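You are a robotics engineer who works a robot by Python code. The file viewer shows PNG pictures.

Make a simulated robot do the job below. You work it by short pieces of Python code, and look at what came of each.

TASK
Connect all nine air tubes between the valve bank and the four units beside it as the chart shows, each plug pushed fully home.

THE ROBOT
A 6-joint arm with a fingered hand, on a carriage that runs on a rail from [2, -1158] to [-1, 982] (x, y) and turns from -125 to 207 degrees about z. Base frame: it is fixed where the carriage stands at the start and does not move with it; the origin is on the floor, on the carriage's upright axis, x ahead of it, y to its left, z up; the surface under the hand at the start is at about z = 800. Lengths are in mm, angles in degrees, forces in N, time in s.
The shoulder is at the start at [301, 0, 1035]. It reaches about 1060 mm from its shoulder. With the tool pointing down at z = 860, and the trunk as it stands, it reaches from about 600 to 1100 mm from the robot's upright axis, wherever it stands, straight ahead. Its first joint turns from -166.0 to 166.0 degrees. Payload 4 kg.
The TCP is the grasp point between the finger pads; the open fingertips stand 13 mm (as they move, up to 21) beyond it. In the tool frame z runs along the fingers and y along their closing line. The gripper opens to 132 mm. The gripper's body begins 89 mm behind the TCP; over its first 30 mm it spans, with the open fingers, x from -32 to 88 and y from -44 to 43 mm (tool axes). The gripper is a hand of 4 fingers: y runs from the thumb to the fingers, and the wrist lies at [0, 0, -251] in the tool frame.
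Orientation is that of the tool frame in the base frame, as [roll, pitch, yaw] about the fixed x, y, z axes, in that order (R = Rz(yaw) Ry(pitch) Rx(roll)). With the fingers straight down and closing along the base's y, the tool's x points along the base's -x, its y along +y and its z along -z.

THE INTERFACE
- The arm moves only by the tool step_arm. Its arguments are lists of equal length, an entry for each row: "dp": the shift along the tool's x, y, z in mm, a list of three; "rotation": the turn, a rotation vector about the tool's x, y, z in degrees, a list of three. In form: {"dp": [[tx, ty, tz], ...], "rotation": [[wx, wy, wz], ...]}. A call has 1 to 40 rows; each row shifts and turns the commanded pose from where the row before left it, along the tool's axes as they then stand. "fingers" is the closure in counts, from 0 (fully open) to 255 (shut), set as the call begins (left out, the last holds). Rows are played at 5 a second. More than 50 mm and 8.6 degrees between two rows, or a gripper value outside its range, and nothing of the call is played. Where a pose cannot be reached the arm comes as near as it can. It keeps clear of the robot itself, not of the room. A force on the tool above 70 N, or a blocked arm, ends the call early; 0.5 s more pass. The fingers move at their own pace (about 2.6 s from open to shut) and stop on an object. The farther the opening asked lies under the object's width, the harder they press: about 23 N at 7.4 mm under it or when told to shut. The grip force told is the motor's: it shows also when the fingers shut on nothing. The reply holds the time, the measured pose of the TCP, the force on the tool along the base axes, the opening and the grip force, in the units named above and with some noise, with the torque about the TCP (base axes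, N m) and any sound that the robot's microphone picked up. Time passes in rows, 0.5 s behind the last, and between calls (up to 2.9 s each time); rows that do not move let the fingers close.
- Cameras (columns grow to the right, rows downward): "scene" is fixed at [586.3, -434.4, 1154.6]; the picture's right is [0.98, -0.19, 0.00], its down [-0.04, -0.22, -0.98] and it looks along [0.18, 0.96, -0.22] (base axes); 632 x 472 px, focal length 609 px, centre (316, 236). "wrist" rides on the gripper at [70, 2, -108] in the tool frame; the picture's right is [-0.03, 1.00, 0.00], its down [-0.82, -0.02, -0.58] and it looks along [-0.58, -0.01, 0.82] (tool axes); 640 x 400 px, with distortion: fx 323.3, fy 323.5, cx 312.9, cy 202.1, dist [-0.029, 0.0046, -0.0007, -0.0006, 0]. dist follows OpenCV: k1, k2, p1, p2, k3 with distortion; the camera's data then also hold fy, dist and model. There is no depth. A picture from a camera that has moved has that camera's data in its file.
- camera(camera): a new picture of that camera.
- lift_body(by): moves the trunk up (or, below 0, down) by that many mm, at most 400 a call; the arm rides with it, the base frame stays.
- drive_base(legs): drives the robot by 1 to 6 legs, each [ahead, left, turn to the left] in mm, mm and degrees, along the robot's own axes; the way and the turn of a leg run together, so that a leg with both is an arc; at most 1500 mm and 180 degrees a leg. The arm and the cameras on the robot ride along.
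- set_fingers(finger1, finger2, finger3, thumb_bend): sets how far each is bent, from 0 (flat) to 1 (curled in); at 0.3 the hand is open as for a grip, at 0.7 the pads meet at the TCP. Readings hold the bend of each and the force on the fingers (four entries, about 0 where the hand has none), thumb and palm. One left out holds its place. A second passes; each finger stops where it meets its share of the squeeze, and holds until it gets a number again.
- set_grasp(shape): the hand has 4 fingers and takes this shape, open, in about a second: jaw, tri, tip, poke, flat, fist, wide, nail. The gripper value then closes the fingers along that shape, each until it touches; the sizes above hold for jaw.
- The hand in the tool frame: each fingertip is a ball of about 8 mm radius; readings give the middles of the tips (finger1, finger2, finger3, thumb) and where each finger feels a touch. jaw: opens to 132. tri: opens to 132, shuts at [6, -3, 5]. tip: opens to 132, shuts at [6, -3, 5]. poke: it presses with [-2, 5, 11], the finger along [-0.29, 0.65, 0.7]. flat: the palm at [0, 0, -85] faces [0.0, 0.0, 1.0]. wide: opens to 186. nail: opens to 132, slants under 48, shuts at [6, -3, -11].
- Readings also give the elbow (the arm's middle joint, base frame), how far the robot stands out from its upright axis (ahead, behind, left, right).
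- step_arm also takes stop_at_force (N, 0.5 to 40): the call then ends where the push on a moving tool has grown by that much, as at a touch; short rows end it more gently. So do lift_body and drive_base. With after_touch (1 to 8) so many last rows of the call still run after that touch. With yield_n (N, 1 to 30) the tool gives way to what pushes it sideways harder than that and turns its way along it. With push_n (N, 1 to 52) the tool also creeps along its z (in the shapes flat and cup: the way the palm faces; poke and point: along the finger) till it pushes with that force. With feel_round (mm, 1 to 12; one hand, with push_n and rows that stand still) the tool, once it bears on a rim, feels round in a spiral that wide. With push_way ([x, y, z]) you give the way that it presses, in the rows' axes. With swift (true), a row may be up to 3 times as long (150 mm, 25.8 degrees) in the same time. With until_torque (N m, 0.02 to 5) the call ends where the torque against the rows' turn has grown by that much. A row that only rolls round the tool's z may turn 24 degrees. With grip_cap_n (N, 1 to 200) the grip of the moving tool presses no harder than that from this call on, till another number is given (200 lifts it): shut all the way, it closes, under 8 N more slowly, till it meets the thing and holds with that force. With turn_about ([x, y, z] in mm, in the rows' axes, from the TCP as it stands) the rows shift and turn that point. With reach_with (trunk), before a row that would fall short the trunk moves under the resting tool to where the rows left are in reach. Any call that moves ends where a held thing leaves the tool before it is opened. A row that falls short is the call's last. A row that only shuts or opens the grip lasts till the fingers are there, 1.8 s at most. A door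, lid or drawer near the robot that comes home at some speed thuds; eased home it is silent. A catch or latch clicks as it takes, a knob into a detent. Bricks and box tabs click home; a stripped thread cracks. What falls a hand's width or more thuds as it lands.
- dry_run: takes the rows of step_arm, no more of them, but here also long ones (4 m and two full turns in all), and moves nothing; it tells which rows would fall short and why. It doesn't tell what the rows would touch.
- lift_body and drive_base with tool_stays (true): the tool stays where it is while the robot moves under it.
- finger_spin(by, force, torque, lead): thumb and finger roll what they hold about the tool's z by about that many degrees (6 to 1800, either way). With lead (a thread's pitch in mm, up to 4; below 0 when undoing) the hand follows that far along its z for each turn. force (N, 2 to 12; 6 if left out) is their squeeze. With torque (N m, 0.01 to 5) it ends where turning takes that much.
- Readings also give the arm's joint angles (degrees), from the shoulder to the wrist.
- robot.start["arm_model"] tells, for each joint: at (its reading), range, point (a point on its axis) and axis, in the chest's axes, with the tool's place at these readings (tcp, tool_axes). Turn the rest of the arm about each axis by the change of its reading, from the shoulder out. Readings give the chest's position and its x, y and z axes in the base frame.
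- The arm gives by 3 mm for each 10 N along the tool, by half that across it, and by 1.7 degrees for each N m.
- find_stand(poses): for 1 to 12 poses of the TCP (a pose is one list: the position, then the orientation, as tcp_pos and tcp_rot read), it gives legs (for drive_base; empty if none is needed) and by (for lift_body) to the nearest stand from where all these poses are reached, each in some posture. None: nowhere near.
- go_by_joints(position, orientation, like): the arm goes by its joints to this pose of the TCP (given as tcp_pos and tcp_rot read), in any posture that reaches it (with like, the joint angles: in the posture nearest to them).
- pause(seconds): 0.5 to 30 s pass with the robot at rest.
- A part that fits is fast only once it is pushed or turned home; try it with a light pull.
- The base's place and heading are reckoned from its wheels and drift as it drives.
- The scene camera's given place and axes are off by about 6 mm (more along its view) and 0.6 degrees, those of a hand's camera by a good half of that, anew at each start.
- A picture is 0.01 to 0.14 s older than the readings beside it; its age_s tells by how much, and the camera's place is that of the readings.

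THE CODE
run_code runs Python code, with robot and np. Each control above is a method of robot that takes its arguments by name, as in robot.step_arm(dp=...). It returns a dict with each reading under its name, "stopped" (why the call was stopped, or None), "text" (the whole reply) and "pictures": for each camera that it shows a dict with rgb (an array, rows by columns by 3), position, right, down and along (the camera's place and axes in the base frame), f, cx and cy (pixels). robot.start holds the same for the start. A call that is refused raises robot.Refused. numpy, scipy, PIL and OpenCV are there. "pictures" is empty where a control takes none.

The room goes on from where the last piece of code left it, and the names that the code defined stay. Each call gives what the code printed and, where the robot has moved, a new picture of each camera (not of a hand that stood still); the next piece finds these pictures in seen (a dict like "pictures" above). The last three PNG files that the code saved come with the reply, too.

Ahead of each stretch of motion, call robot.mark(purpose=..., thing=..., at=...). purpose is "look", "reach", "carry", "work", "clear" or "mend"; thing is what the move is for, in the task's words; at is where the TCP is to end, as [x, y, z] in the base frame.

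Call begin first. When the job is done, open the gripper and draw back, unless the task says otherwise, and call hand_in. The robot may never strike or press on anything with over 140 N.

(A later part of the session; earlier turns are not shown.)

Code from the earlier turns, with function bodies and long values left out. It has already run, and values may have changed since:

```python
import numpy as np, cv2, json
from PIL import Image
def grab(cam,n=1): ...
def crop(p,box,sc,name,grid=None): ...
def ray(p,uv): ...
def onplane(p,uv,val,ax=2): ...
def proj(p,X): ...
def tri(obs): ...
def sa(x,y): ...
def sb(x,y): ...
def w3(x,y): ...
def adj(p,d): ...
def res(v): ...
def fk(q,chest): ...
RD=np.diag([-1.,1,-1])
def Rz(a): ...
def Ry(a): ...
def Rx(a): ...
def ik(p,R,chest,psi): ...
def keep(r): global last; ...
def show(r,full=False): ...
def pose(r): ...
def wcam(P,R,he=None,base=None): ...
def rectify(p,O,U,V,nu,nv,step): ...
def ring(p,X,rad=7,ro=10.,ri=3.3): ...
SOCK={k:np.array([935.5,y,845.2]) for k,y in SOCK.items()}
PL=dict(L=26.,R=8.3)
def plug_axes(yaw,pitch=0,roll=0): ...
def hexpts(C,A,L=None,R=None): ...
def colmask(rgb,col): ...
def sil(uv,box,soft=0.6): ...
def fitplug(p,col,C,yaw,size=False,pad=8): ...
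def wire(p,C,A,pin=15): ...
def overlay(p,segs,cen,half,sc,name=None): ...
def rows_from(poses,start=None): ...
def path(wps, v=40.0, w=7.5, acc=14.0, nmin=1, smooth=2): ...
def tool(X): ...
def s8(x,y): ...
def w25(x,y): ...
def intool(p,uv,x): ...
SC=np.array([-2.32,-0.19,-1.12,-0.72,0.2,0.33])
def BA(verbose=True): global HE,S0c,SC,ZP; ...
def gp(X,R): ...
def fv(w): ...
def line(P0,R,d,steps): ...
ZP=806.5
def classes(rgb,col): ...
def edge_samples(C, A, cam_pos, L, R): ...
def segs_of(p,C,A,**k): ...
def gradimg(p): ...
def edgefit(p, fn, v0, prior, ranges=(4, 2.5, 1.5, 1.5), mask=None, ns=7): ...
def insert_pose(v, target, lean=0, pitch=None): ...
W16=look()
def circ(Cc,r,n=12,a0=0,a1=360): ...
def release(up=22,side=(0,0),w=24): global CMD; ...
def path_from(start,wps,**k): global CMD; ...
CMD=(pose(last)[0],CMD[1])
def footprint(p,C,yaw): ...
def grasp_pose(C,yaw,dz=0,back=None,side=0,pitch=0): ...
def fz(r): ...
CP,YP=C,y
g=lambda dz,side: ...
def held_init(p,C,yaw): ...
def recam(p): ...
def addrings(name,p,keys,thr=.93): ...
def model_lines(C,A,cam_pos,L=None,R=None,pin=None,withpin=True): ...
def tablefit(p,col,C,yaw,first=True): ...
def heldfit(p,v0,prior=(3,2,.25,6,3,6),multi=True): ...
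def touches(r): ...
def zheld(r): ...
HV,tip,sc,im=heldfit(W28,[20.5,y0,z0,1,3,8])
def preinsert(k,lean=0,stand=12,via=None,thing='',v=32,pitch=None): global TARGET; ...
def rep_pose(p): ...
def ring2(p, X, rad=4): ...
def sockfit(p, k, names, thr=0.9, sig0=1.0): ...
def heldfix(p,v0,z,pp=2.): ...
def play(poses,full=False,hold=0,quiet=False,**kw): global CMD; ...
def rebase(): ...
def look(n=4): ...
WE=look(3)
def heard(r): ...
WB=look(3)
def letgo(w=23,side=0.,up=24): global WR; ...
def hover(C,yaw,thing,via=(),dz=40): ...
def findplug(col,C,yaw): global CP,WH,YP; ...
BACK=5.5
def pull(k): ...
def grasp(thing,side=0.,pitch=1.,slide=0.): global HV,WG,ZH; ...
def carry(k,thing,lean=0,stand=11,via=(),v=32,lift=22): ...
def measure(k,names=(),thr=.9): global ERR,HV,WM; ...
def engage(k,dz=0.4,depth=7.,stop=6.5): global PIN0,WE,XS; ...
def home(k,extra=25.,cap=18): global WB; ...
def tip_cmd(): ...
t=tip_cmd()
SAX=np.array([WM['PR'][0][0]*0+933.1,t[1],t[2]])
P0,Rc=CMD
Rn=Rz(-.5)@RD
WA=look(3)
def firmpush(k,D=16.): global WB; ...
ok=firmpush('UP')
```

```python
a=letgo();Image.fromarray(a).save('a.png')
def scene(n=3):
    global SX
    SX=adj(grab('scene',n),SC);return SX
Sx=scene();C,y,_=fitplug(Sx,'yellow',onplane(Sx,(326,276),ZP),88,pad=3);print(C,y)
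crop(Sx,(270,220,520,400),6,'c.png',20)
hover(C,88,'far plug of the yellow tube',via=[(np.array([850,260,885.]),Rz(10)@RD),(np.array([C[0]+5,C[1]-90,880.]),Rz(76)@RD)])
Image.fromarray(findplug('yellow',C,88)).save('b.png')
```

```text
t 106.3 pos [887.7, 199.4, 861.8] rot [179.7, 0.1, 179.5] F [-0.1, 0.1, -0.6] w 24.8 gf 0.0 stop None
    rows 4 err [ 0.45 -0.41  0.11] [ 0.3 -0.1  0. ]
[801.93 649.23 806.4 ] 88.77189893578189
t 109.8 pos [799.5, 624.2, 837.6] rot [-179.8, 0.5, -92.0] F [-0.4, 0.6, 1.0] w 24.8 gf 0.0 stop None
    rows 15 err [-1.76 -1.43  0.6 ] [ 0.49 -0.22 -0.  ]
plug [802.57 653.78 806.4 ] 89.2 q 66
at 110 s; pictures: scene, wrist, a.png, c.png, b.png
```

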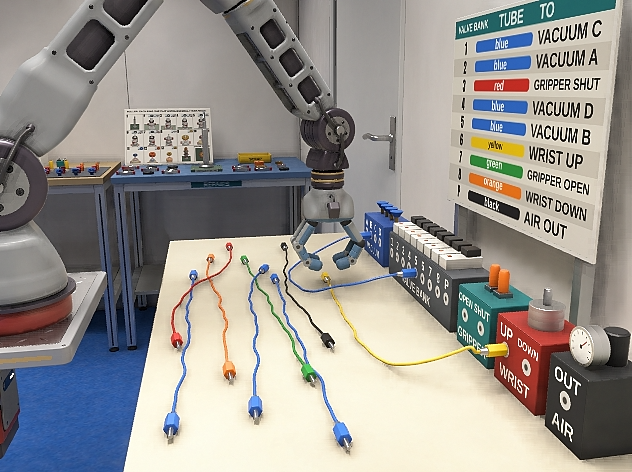

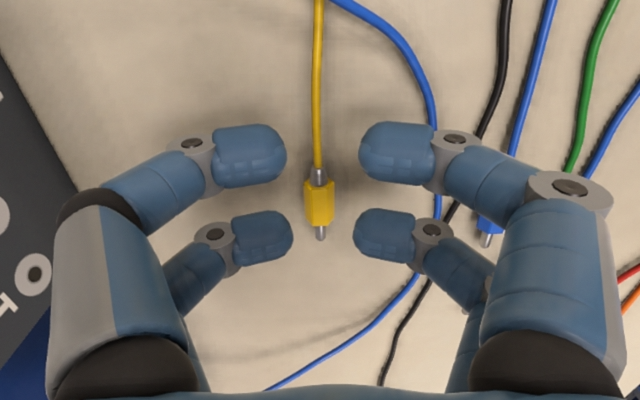

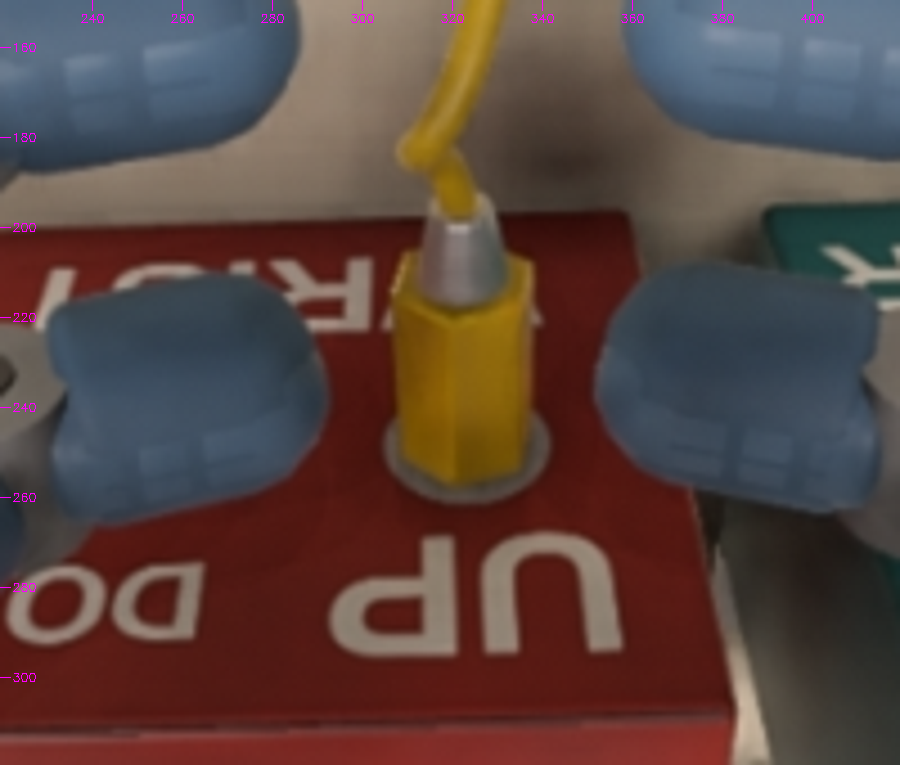

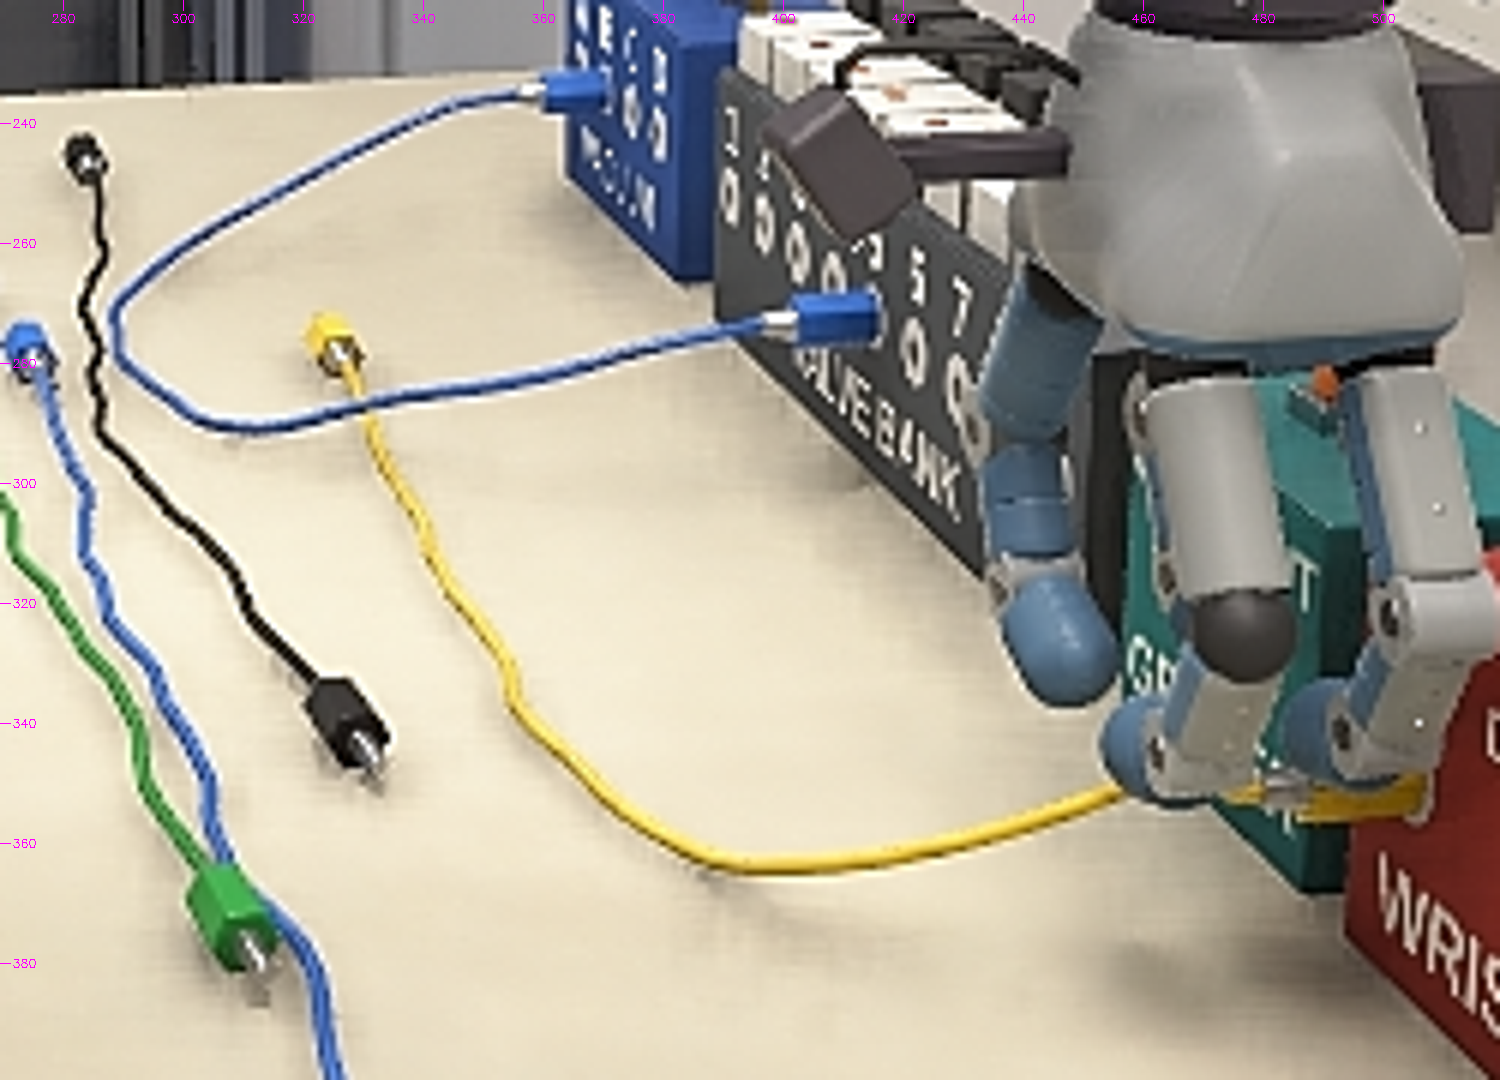

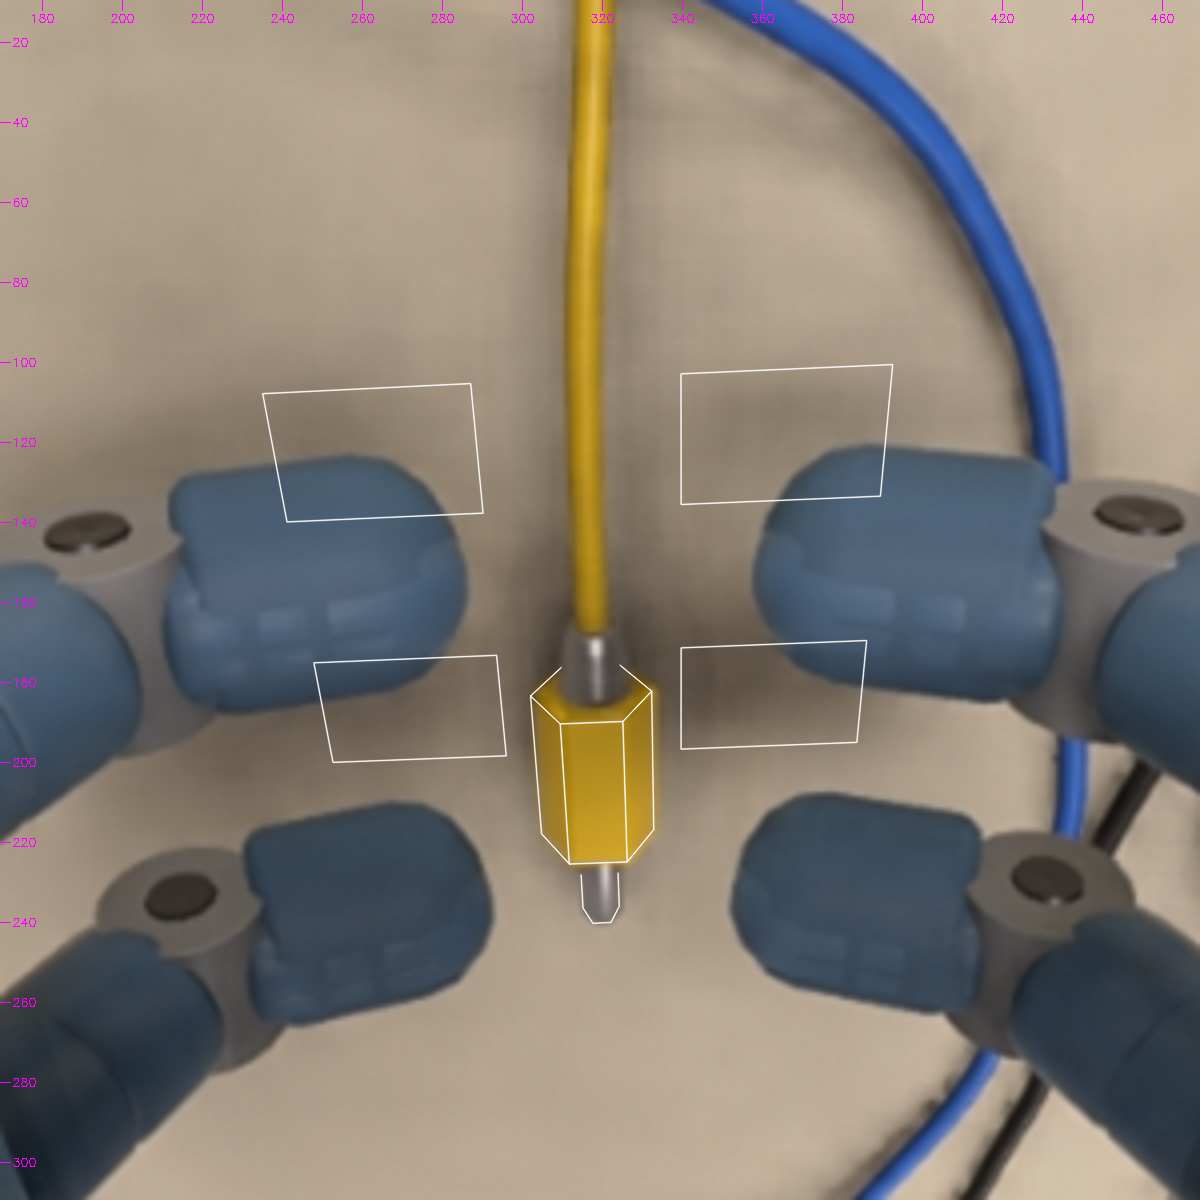

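```python
def grasp(thing,side=0.,pitch=1.,slide=0.):
    global HV,WG,ZH,CMD
    g=lambda dz,s_:grasp_pose(CP,YP,dz=dz,side=s_,pitch=pitch)
    robot.mark(purpose='reach',thing=thing,at=g(0,side+slide)[0].round().tolist())
    r=play(path([g(13,side)],v=18,acc=10)+[g(6,side),g(2,side+slide*.6),g(-.6,side+slide)],hold=2)
    if not 1.8<r['force'][2]<7.5: r=play([CMD]*2,push_n=3.5)
    r=play([CMD]*6,True,push_n=3,grip_cap_n=5,fingers=255)
    CMD=g(-.5,side+slide)
    WG=look(3);z0,y0=zheld(r);ZH=10.0
    HV,tip,sc,im=heldfix(WG,[18+BACK-1,y0,10,0,pitch,0],ZH,pp=.3);print('held',HV,round(sc),'touch',z0,y0)
    Image.fromarray(im).save('b.png')
    ff=r['finger forces'];return min(ff[1],ff[2])>1.8
if grasp('far plug of the yellow tube'):
    r=carry('6','far plug of the yellow tube to valve port 6',lean=22,via=lambda Pt,Rt:[(np.array([810,610,868.]),Rz(75)@RD),(np.array([835,505,872.]),Rz(15)@Rx(15)@RD)])
    if not r['stopped']: measure('6',['7','8'])
```

```text
t 111.4 pos [802.8, 629.7, 795.9] rot [-179.7, -0.6, -90.6] F [-1.2, -0.6, 2.2] w 24.8 gf 0.1 stop None
    ['mean force: [-0.33, -0.05, 0.59]', 'touch: [-, [-20.7, 18.6, -2.8], [-22.3, -16.0, -3.7], -]']
    rows 8 err [ 0.42 -0.29 -0.82] [ 0.4  -0.3   0.21]
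t 114.2 pos [802.7, 629.6, 796.2] rot [-179.7, -0.7, -90.6] F [0.0, 0.3, 2.3] w 4.5 gf 4.8 stop None
    ['mean force: [-0.06, 0.2, 2.74]', 'touch: [[17.4, 6.1, -3.2], [-19.4, 8.4, -10.1], [-18.8, -7.6, -10.0], [17.4, -6.3, -3.3]]']
   bend [0.75, 0.72, 0.72, 0.61] ff [1.5, 3.5, 3.7, 0.0, 0.5, 0.0] tips [[18.5, 5.8, -9.4], [-18.3, 13.9, -11.4], [-17.7, -12.7, -11.1], [19.5, -9.4, -9.9]] q [-17.0, 37.7, 0.0, 110.2, -1.5, 32.1, -160.9] M [-0.02, 0.0, -0.02]
    rows 6 err [ 0.32 -0.39 -0.52] [ 0.3  -0.3   0.21]
held [21.77  0.69 10.07  2.97  1.08  2.5 ] 67 touch 10.05 0.40000000000000036
t 118.3 pos [872.0, 491.6, 837.6] rot [157.7, -2.1, 177.9] F [-0.4, 0.2, -0.9] w 3.9 gf 4.5 stop None
    ['touch: [-, [-19.0, 7.7, -8.7], [-17.9, -8.1, -8.9], -]']
    rows 18 err [-0.93 -0.65  0.13] [ 0.37 -0.03  0.23]
held [22.11  0.67 10.09  3.77  1.32 -0.97] q 63 touch z 8.8 | tip [922.29 488.39 846.36] axis yaw/pitch [0.9 0.6] | socket [934.09 489.69 847.06] [('6', 0.94), ('7', 0.96)] d [0.6  1.47 0.8 ]
to go [11.79  1.31  0.7 ]
at 118 s; pictures: scene, wrist, b.png, a.png
```

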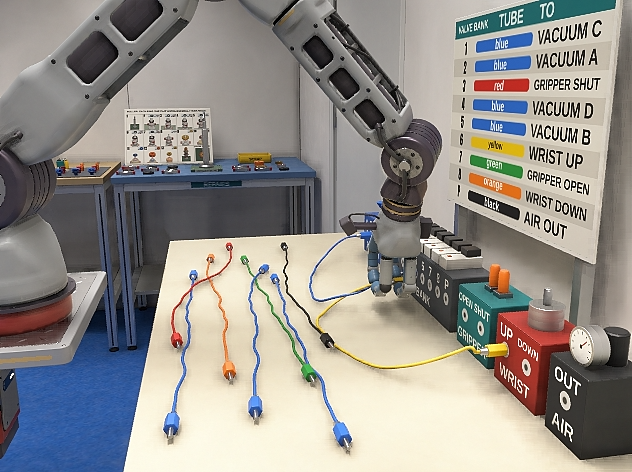

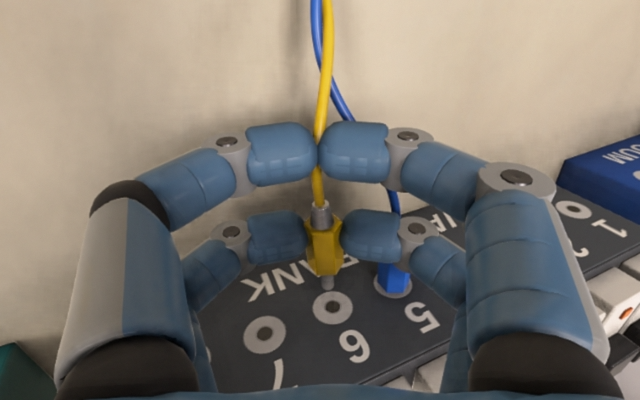

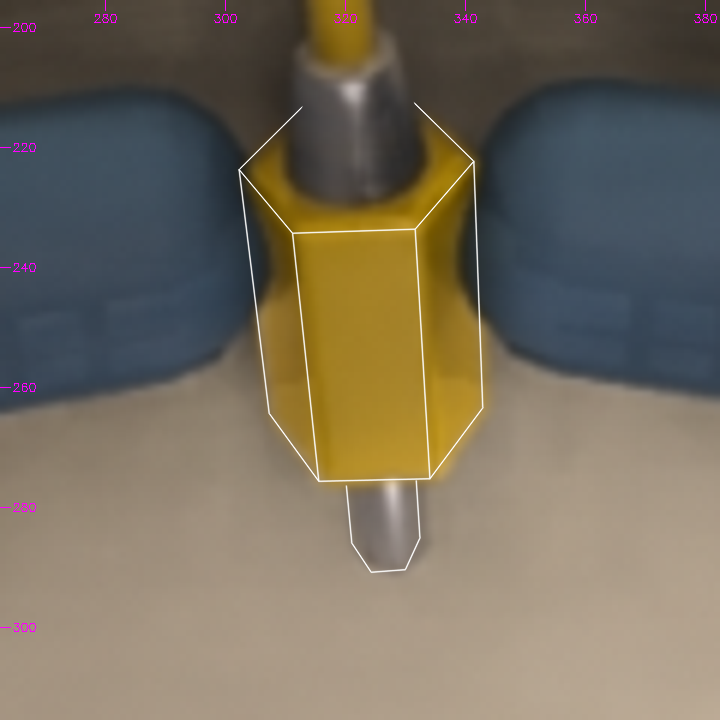

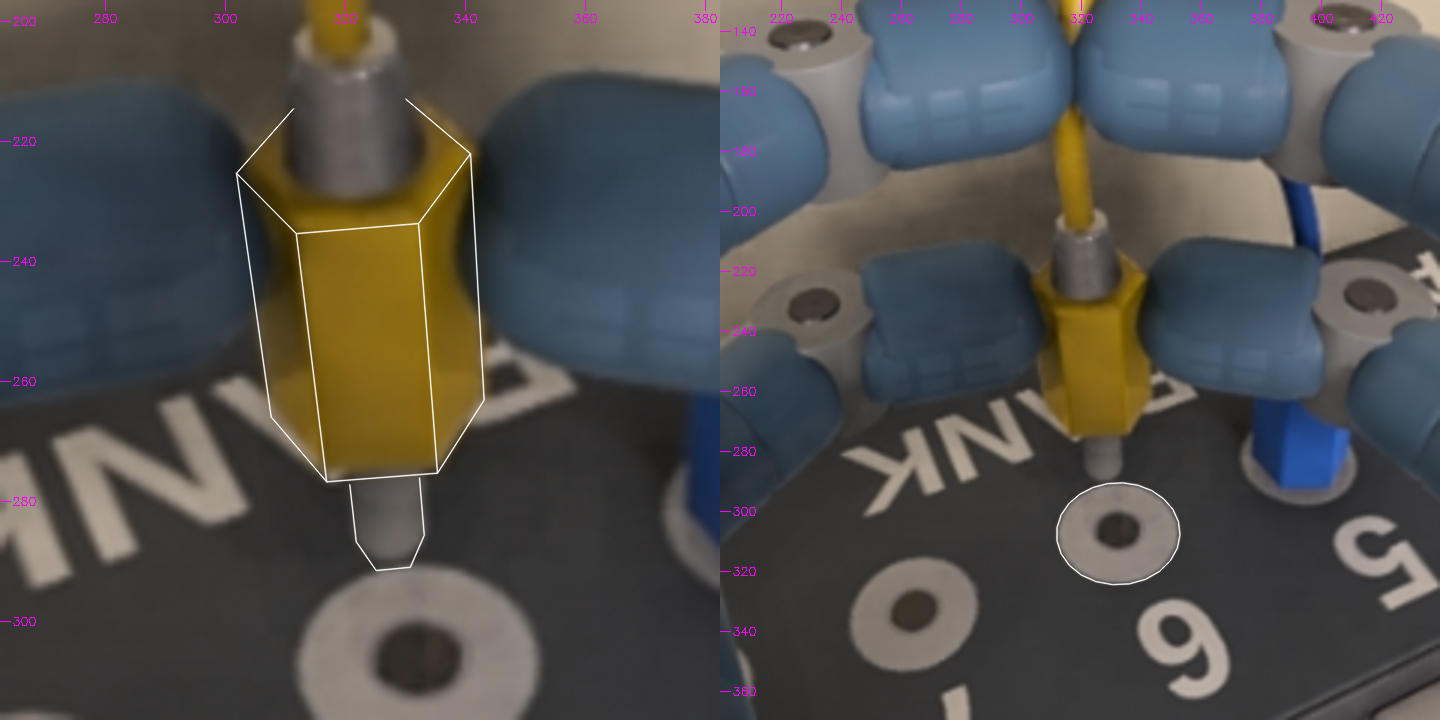

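```python
def gradimg(p):
    f=cv2.GaussianBlur(p['rgb'].astype(np.float32),(0,0),.6);m=(cv2.GaussianBlur(f.mean(2),(0,0),10)+10)[...,None]
    return cv2.Sobel(f,cv2.CV_32F,1,0,ksize=3)/8/m*1.3,cv2.Sobel(f,cv2.CV_32F,0,1,ksize=3)/8/m*1.3
for nm,C0,y0 in [('W10',[871.2,766.2],83.5),('W11',[865.6,766.5],87),('W25',[845.5,400.4],-59.3),('WH',CP[:2],YP)]:
    p=recam(globals()[nm])
    fn=lambda v:model_lines(np.array([v[0],v[1],ZP]),plug_axes(v[2]),p['position'],v[3],v[4],v[5])
    v,q=edgefit(p,fn,[*C0,y0,22.3,7.65,16.3],np.array([5,5,10,2,1,3]),ranges=(4,3,2,2,1.5));print(nm,v,q)
for nm,v0 in [('W13',[20,0,10,1,0,0]),('W14',[20,0,10,1,0,0]),('W16',[20,0,10,1,0,0]),('WG',HV),('WM',HV)]:
    v,tip,sc,im=heldfix(globals()[nm],v0,10.,1.5);print(nm,v,tip,round(sc))
measure('6',['7','8'])
```

```text
W10 [871.27 765.87  83.55  22.35   7.95  16.74] 82.19576359988125
W11 [865.62 766.29  87.12  22.59   7.75  16.89] 84.5416907785883
W25 [844.96 401.38 -58.77  23.06   7.66  16.45] 89.22421826872588
WH [802.1  653.59  88.14  22.77   7.74  16.84] 86.7408867114273
W13 [19.83  0.18 10.01  0.85  0.23  1.14] [47.43  0.59 10.12] 81
W14 [19.71  0.11 10.    1.41 -0.05  0.3 ] [47.3   0.79  9.97] 93
W16 [19.69  0.05 10.    1.62  0.06 -0.34] [47.28  0.83 10.03] 79
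WG [22.07  0.95 10.06  2.61  0.86  1.47] [49.64  2.2  10.47] 70
WM [21.14  0.83 10.15  3.56  2.79 -0.07] [48.65  2.55 11.49] 81
held [21.15  0.86 10.15  3.48  2.76  0.14] q 79 touch z 8.8 | tip [921.33 488.19 847.11] axis yaw/pitch [0.1 1.8] | socket [934.09 489.69 847.07] [('6', 0.94), ('7', 0.96)] d [0.6  1.47 0.8 ]
to go [12.76  1.5  -0.04]
at 118 s; pictures: a.png
```

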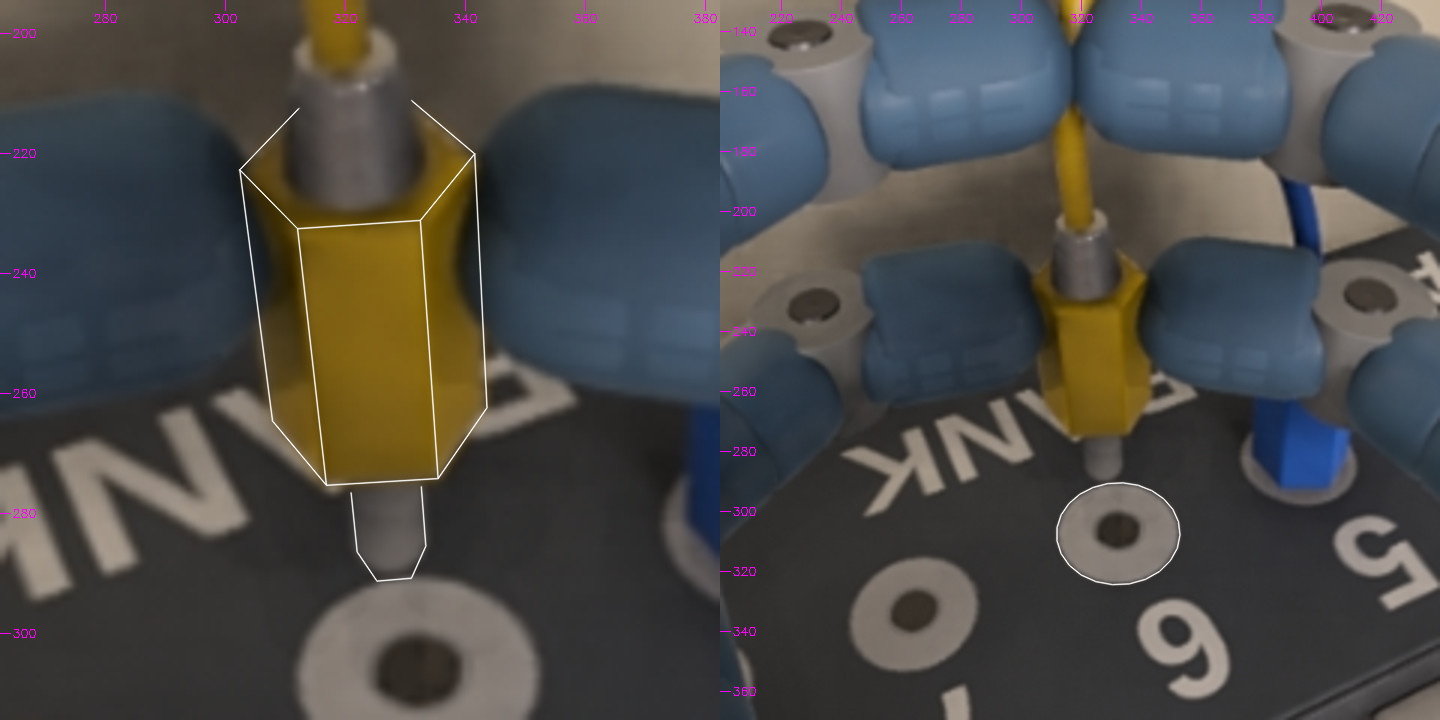

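```python
PL.update(L=22.6,R=7.75,pin=16.7)
def heldtrack(p,v0,mask=None):
    q=wcam(np.zeros(3),RD,base=p)
    fn=lambda v:model_lines(v[:3],plug_axes(v[3],v[4],v[5]),q['position'])
    v0=np.array(v0,float)
    st=[v0+[0,0,d,0,0,e] for d,e in((0,0),(-1,0),(-.5,-10),(-.5,10))]
    v,sc=max((edgefit(q,fn,s_,np.array([.05,2,1.5,5,.35,8]),(3,2,2,1.5),mask=mask) for s_ in st),key=lambda t:t[1])
    A=plug_axes(*v[3:]);tip=v[:3]+A[:,0]*(PL['L']/2+PL['pin'])
    return v,tip,sc,overlay(q,segs_of(q,v[:3],A),proj(q,v[:3])+[0,12],60,6)
def ringmask(p,X):
    c=proj(p,np.array([e[0] for e in circ(X,9.9,90)]))
    return lambda uv:(np.linalg.norm(uv[:,None]-c[None],axis=2).min(1)>3.).astype(float)
def measure(k,names=(),thr=.9):
    global HV,WM,ERR,SXYZ
    WM=look(5);P,R=WM['PR'];z0,y0=zheld(last)
    X,ob,d=sockfit(WM,k,names,thr)
    HV,tip,sc,im=heldtrack(WM,HG,ringmask(WM,X));Q=R@RD.T
    tw=P+Q@tip;ax=Q@plug_axes(*HV[3:])[:,0]
    print('held',HV,'q',round(sc),'touch z',z0,'| tip',tw,'axis yaw/pitch',np.degrees(ax[1:]).round(1),'| socket',X,ob,'d',d)
    ERR=X-tw;print('to go',ERR)
    im2=overlay(WM,[tuple(proj(WM,np.array(e))) for e in circ(X,9.9,24)],(320,250),120,3)
    Image.fromarray(np.hstack([im,im2])).save('a.png')
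HG=heldfix(WG,HV,10.,.3)[0];print(HG)
for a_,b_,v0 in(('W13','W16',[20,0,10,1,0,0]),('W27','W28',[20,-2,10,1,5,3])):
    h=heldfix(globals()[a_],v0,10.,.3)[0];print(a_,h,b_,heldtrack(globals()[b_],h)[:3])
measure('6',['7','8'])
```

```text
[22.09  0.9  10.01  2.7   0.14  2.06]
W13 [19.85  0.15  9.99  0.96 -0.47  0.93] W16 (array([19.85,  0.06,  9.84,  1.59, -0.54, -0.11]), array([47.84,  0.84,  9.58]), 78.87420827733209)
W27 [19.79 -1.82 10.14  1.58  4.76  6.37] W28 (array([19.8 , -2.05,  9.24,  1.71,  3.37,  9.97]), array([47.73, -1.21, 10.89]), 86.82905404320742)
held [22.09  1.12  9.3   2.81  1.18  2.15] q 72 touch z 8.8 | tip [922.68 488.71 845.56] axis yaw/pitch [0.1 0.1] | socket [934.09 489.69 847.07] [('6', 0.94), ('7', 0.96)] d [0.6  1.47 0.81]
to go [11.4   0.98  1.5 ]
at 118 s; pictures: a.png
```

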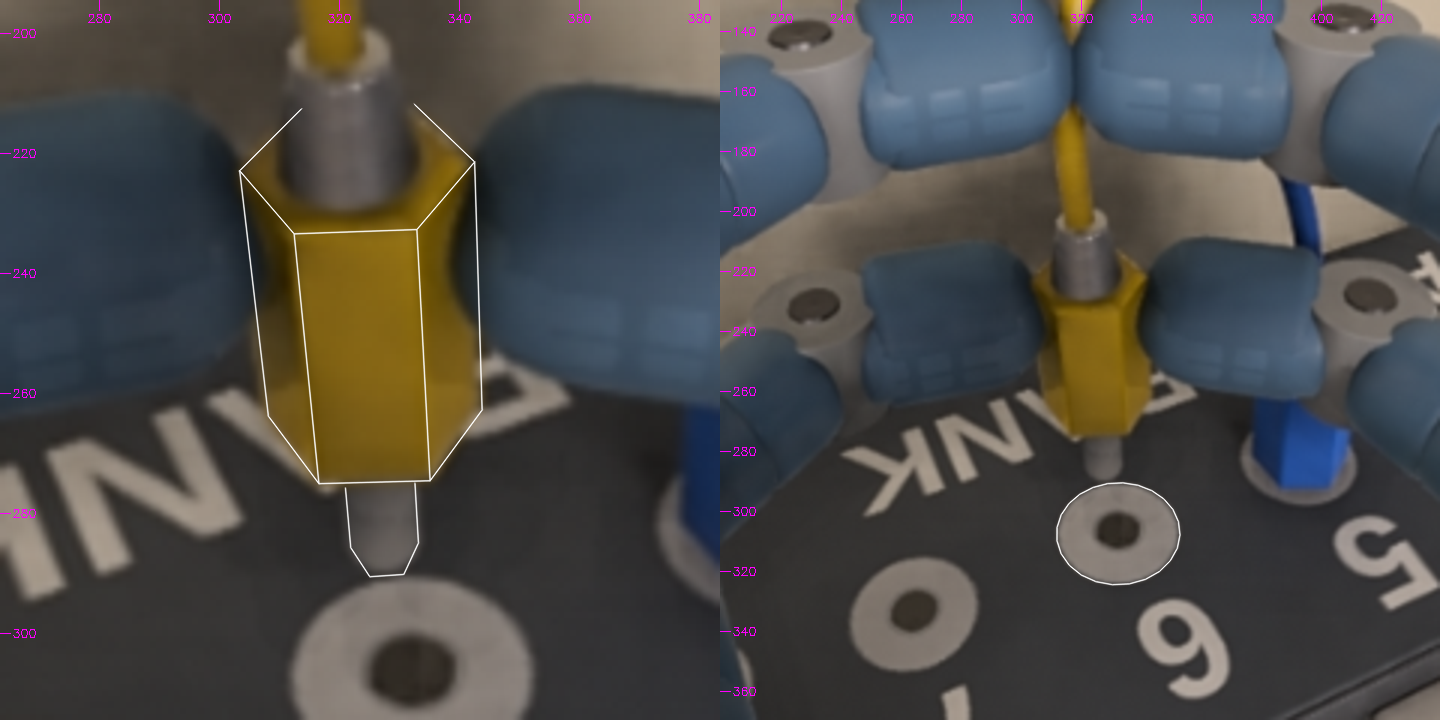

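```python
def reseat(k,d):
    # open a little, bring the tips to the plug's axis, on the rear half of its body
    global WA
    P0,Rc=CMD;Q=Rc@RD.T;t=tip_cmd();up=Q[:,2]
    Gx=P0[0]+min(0,last['force'][0])/2.4+HV[0]-5.5
    lean=np.degrees(np.arctan2(-up[1],up[2]));Rn=Rx(lean)@RD
    G=np.array([Gx,t[1],t[2]])-.4*up
    robot.mark(purpose='work',thing='firm grip on the plug in socket '+k,at=gp(G,Rn)[0].round().tolist())
    r=play([(P0+[-1,0,0],Rc),gp(G,Rn)],fingers=fv(19.5))
    WA=look(2);crop(WA,(250,190,390,340),6,'b.png',20)
d=engage('6',dz=0.)
if d>3.5 and not last['stopped']: reseat('6',d)
```

```text
t 120.3 pos [883.9, 494.7, 837.8] rot [157.7, -1.9, 177.8] F [-3.0, -0.8, 0.5] w 3.7 gf 5.2 stop stopped in row 8: the force on the tool changed by as much as was asked; the commanded pose now lies on the row's line, as far along as the tool got
    ['touch: [-, [-21.1, 7.7, -7.2], [-17.0, -7.0, -6.4], -]', "stopped in row 8: the force on the tool changed by as much as was asked; the commanded pose now lies on the row's line, as far along as the tool got"]
   bend [0.75, 0.72, 0.73, 0.61] ff [0.1, 2.9, 2.9, 0.0, 0.0, 0.1] tips [[18.5, 5.8, -9.4], [-17.5, 12.6, -11.4], [-17.8, -11.3, -12.1], [19.5, -9.4, -9.9]] q [8.0, 42.0, 0.0, 96.1, 29.2, 50.1, -115.8] M [-0.04, -0.05, 0.02]
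    rows 10 err [-7.2   1.63 -1.21] [ 0.36 -0.23  0.13]
depth -1.4
at 120 s; pictures: scene, wrist, a.png
```

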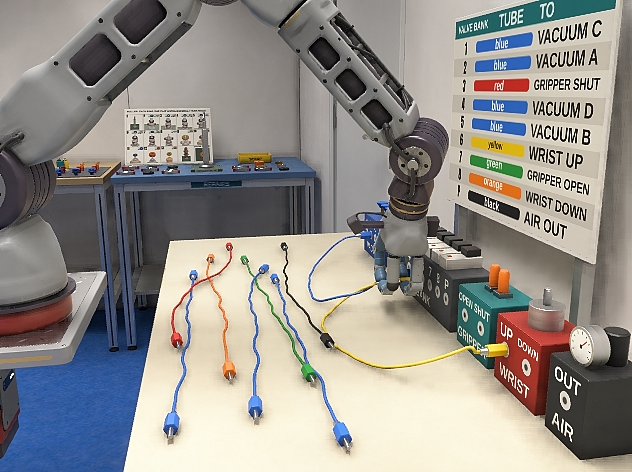

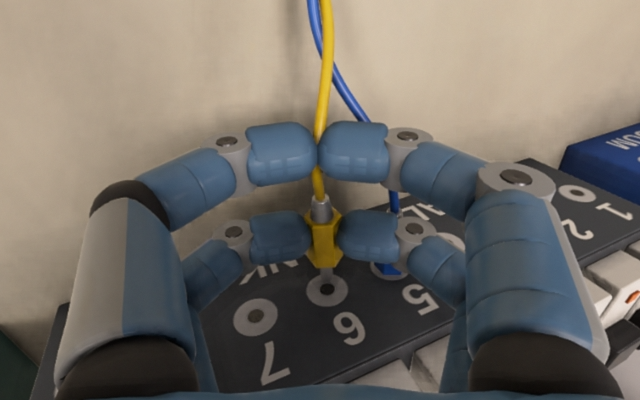

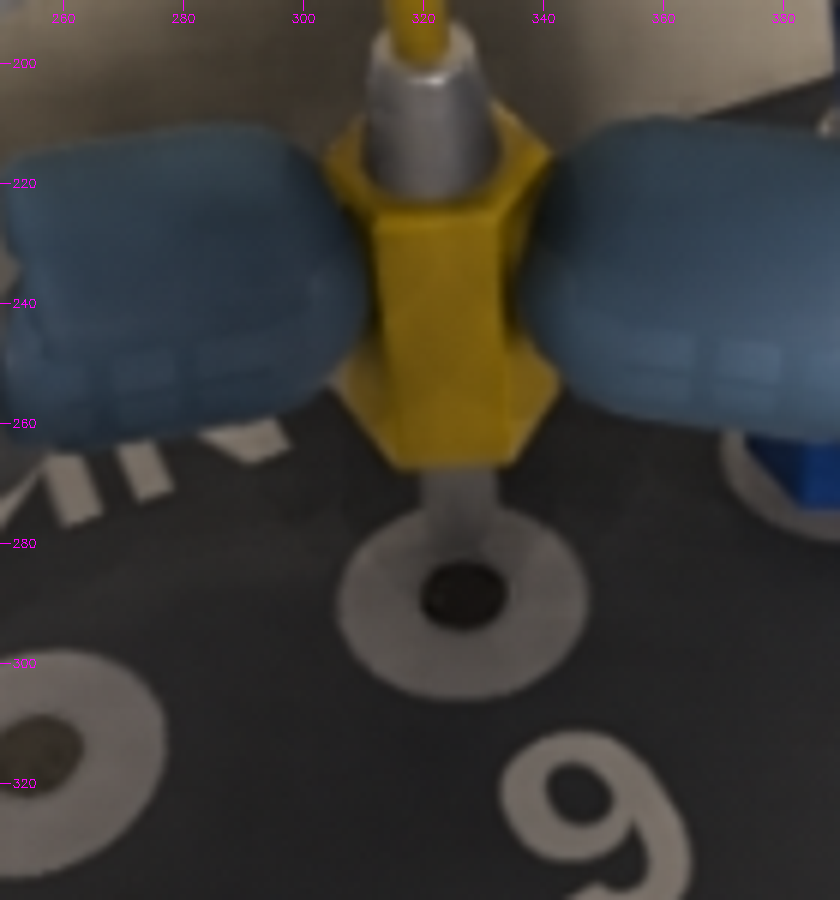

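```python
PICS={'e6a':WE,'m6':WM,'g6':WG}
X,ob,d_=sockfit(WE,'6',['7','8'],.85);P,R=WE['PR'];Q=R@RD.T
Xh=Q.T@(X-P);print('socket in hand',Xh,ob)
X0,_,_=sockfit(WM,'6',['7','8'],.85);P1,R1=WM['PR'];print('before',(R1@RD.T).T@(X0-P1),'socket shift in world',X-X0,'cmd',CMD[0],P,P1)
ims=[]
for z in (6.,7.,8.):
    v,tip,sc,im=heldfix(WE,[20,1,z,2.5,0,0],z,pp=4);print(z,v,tip,round(sc),'togo(world)',Q@(Xh-tip));ims.append(im)
Image.fromarray(np.hstack(ims)).save('a.png')
```

```text
socket in hand [49.    1.86 10.53] [('6', 0.85), ('7', 0.96)]
before [61.34  4.52 11.12] socket shift in world [-0.77  0.32 -0.48] cmd [883.9  493.07 839.01] [884.12 494.18 837.77] [872.39 492.   837.32]
6.0 [21.03  0.84  6.06  1.67  1.1   1.63] [49.01  1.66  6.59] 72 togo(world) [ 0.06 -1.31  3.72]
7.0 [20.44  0.76  6.97  2.11 -0.62  0.97] [48.42  1.79  6.67] 74 togo(world) [ 0.65 -1.43  3.58]
8.0 [19.5   0.71  7.96  2.34 -1.62  0.46] [47.46  1.85  7.17] 72 togo(world) [ 1.59 -1.33  3.06]
at 120 s; pictures: none, as the robot has not moved
```

```python
def sockfit2(p,k,names,X0=None):
    p=recam(p);X0=SOCK[k] if X0 is None else X0
    P,R=p['PR'];up=(R@RD.T)[:,2];a0=np.degrees(np.arctan2(up[2],up[1]))
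    def fn(d):
        E=[]
        for n in [k]+list(names):
            c=X0+SOCK[n]-SOCK[k]+d[:3]+np.cross(np.radians([d[3],0,0]),SOCK[n]-SOCK[k])
            E+=circ(c,d[4],10,a0-125,a0+125) if n==k else circ(c,d[4],14)
        return E
    d,q=edgefit(p,fn,[0,0,0,0,RO],np.array([1.2,3,3,.3,.03]),ranges=(4,3,2,1.5,1.5),ns=3)
    return X0+d[:3],q,d,[tuple(proj(p,np.array(e))) for e in fn(d)]
RO=9.95
for p,k,nb in((W16,'B','AC'),(PICS['m6'],'6','7'),(PICS['e6a'],'6','7')):
    X1=sockfit(p,k,nb,.8)[0];X2,q,d_,sg=sockfit2(p,k,nb,X1);print(X1,X2,q,d_)
HV=np.array([20.8,.8,6.35,1.85,.5,1.]);TIP=np.array([48.8,1.7,6.6])
P0,Rc=CMD;Q=Rc@RD.T;e=Q@(Xh-TIP);e[0]=0;print(e)
robot.mark(purpose='mend',thing='yellow plug at valve port 6',at=(P0+e+[-3,0,0]).round().tolist())
r=play([(P0+[-3,0,0],Rc),(P0+[-3.5,0,0]+e,Rc)],True,hold=1)
W2n=look(5);PICS['n6']=W2n
X1=sockfit(W2n,'6','7',.8)[0];X2,q,d_,sg=sockfit2(W2n,'6','7',X1);P,R=W2n['PR'];Q=R@RD.T
v,tip,sc,im=heldtrack(W2n,HV,ringmask(W2n,X2));print(v,tip,sc)
print('togo',X1-(P+Q@TIP),X2-(P+Q@TIP),X2-(P+Q@tip))
Image.fromarray(np.hstack([im,overlay(W2n,sg,(310,270),90,4)])).save('a.png')
```

```text
[934.21 808.79 846.55] [934.37 808.8  846.47] 139.62091533864114 [ 0.16  0.   -0.08  0.05  9.78]
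[934.09 489.69 847.07] [934.05 489.65 847.1 ] 88.18163074019442 [-0.03 -0.04  0.03 -0.08  9.77]
[933.31 490.01 846.59] [933.57 490.06 846.42] 88.18163074019442 [ 0.25  0.04 -0.17 -0.03  9.77]
[ 0.   -1.33  3.7 ]
t 121.1 pos [881.6, 492.4, 842.6] rot [157.7, -1.9, 177.8] F [0.1, 0.1, 0.4] w 3.7 gf 4.9 stop None
    ['touch: [-, [-21.2, 7.8, -6.0], [-17.9, -6.6, -8.4], -]']
   bend [0.75, 0.72, 0.73, 0.61] ff [0.0, 2.8, 3.0, 0.0, 0.0, 0.1] tips [[18.5, 5.8, -9.4], [-17.5, 12.6, -11.4], [-17.8, -11.3, -12.1], [19.5, -9.4, -9.9]] q [8.1, 41.4, 0.0, 96.5, 29.1, 50.3, -115.8] M [-0.03, -0.02, -0.01]
    rows 3 err [ 1.2   0.67 -0.11] [ 0.36 -0.23  0.13]
[20.79  0.74  6.68  2.43 -3.02  1.47] [48.73  1.93  5.2 ] 75.21526980155892
togo [2.75 0.23 0.19] [3.08 0.24 0.12] [ 3.16 -0.51  1.32]
at 121 s; pictures: scene, wrist, a.png
```

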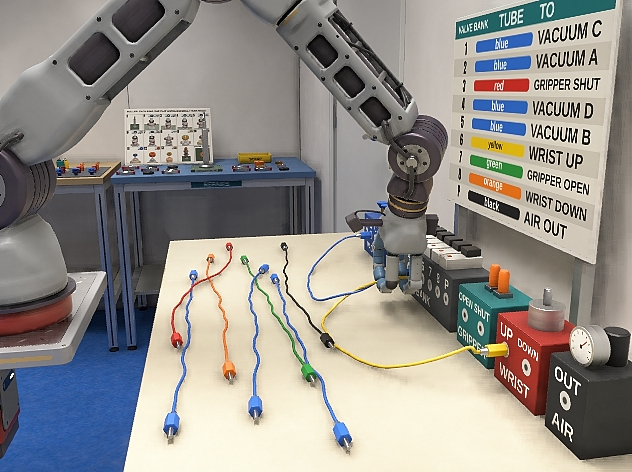

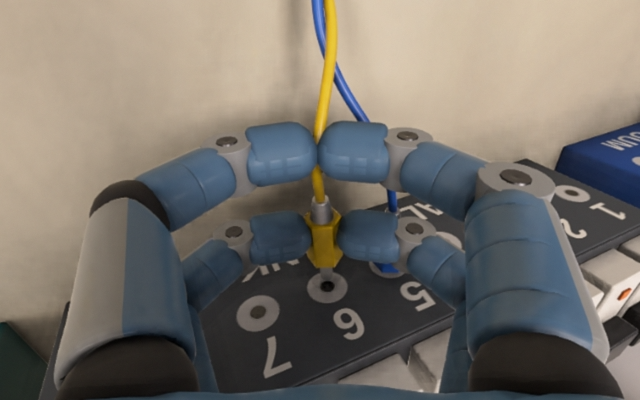

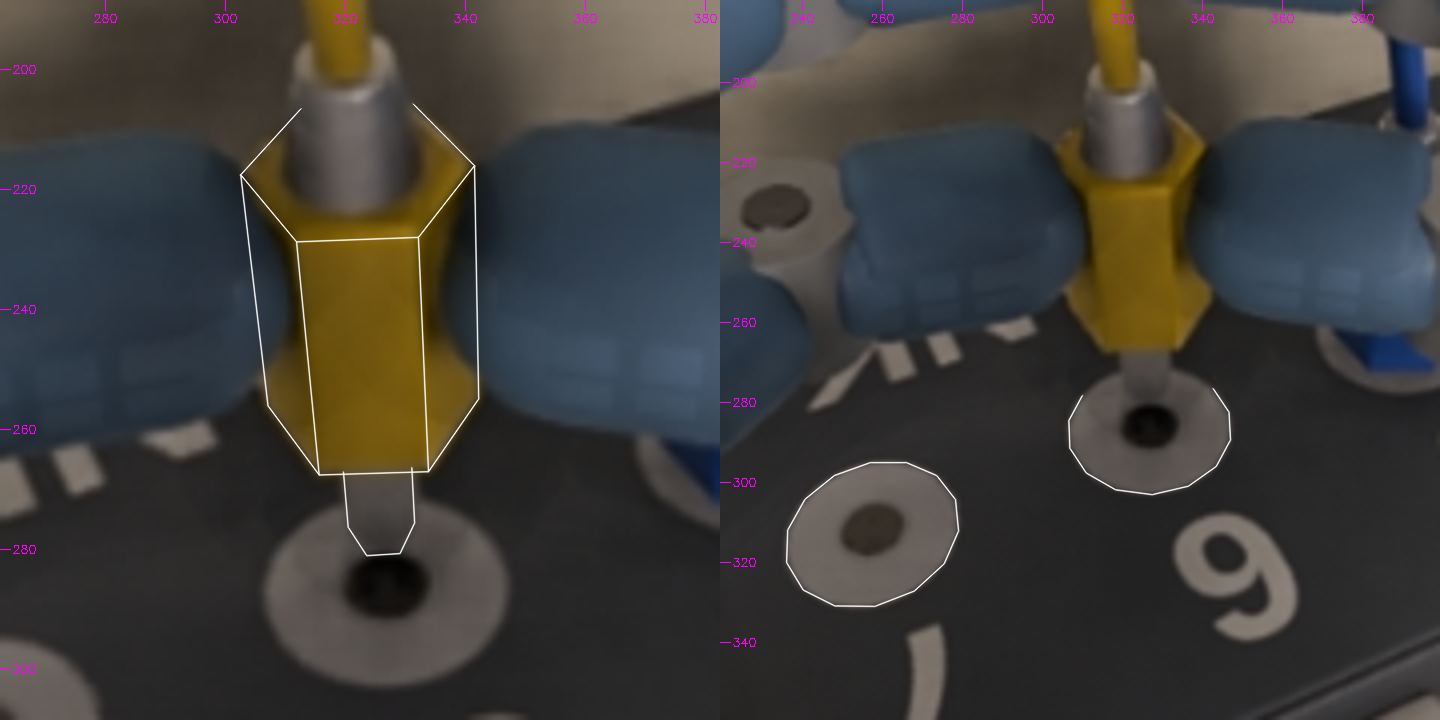

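```python
def enh(p,box,sc=14):
    x0,y0,x1,y1=box;f=p['rgb'][y0:y1,x0:x1].astype(np.float32).mean(2);lo,hi=np.percentile(f,[3,97])
    g=np.clip((f-lo)/(hi-lo),0,1)*255;im=p['rgb'].copy();im[y0:y1,x0:x1]=g[...,None].astype(np.uint8);return crop(im,box,sc,None,5)
Wz=look(12)
Image.fromarray(np.hstack([enh(PICS['m6'],(305,268,345,312)),enh(PICS['e6a'],(305,258,345,302)),enh(Wz,(305,258,345,302))])).save('a.png')
```

```text
at 122 s; pictures: a.png
```

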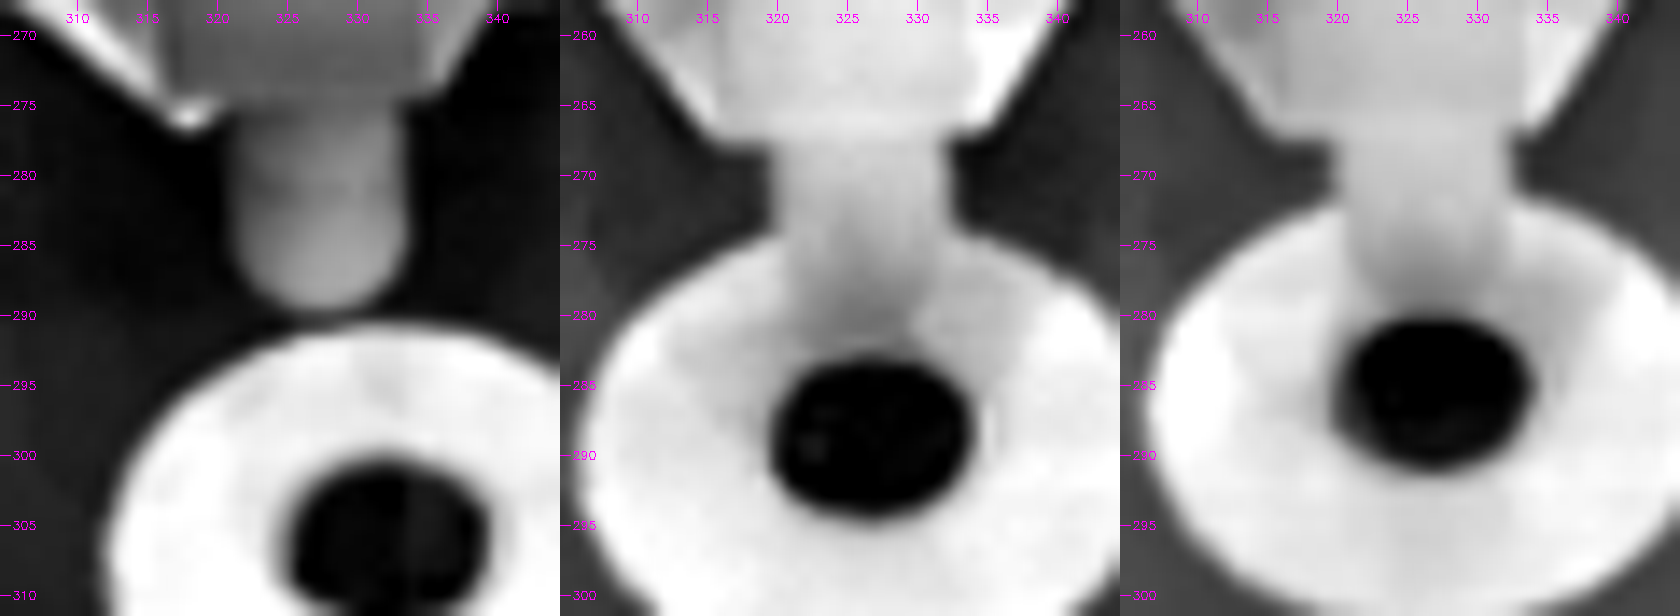

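```python
HV=v.copy();ERR=X2-(P+Q@tip)
def engage(k,up=0.5,depth=6.5,stop=4.5):
    global WE,XS
    P0,Rc=CMD;e=ERR+(Rc@RD.T)[:,2]*up;XS=P0[0]+ERR[0]
    robot.mark(purpose='work',thing='push the plug into socket '+k,at=(P0+e+[16,0,0]).round().tolist())
    lat=np.array([0,e[1],e[2]]);g=e[0]
    ps=[(P0+lat*.7+[g*.3,0,0],Rc),(P0+lat+[g*.6,0,0],Rc),(P0+lat+[g-1.8,0,0],Rc)] if g>6 else [(P0+lat+[max(0,g-2.5),0,0],Rc),(P0+lat+[g-1.5,0,0],Rc)]
    x0=ps[-1][0][0];x1=XS+depth;n=int(np.ceil((x1-x0)/1.3));ps+=[(ps[-1][0]+[(x1-x0)*(i+1)/n,0,0],Rc) for i in range(n)]
    r=play(ps,True,stop_at_force=stop,hold=1)
    d=CMD[0][0]-XS+min(0,r['force'][0])/2.4
    print('depth',round(d,1))
    WE=look(3);PICS['e'+k]=WE;crop(WE,(250,190,390,340),6,'a.png',20)
    return d
d=engage('6')
```

```text
t 124.0 pos [889.8, 490.4, 843.3] rot [157.7, -1.9, 177.8] F [-5.0, 0.3, 0.9] w 3.5 gf 5.1 stop None
    ['touch: [-, [-20.0, 7.5, -7.8], [-18.4, -7.1, -8.6], -]']
   bend [0.75, 0.72, 0.73, 0.61] ff [0.0, 3.3, 3.7, 0.1, 0.1, 0.0] tips [[18.5, 5.8, -9.4], [-17.5, 12.6, -11.4], [-17.8, -11.3, -12.1], [19.5, -9.4, -9.9]] q [8.1, 42.0, 0.0, 95.0, 28.7, 51.1, -115.2] M [-0.03, -0.06, -0.06]
    rows 10 err [-0.56 -0.8  -1.17] [ 0.36 -0.23  0.13]
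depth 4.4
at 124 s; pictures: scene, wrist, a.png
```

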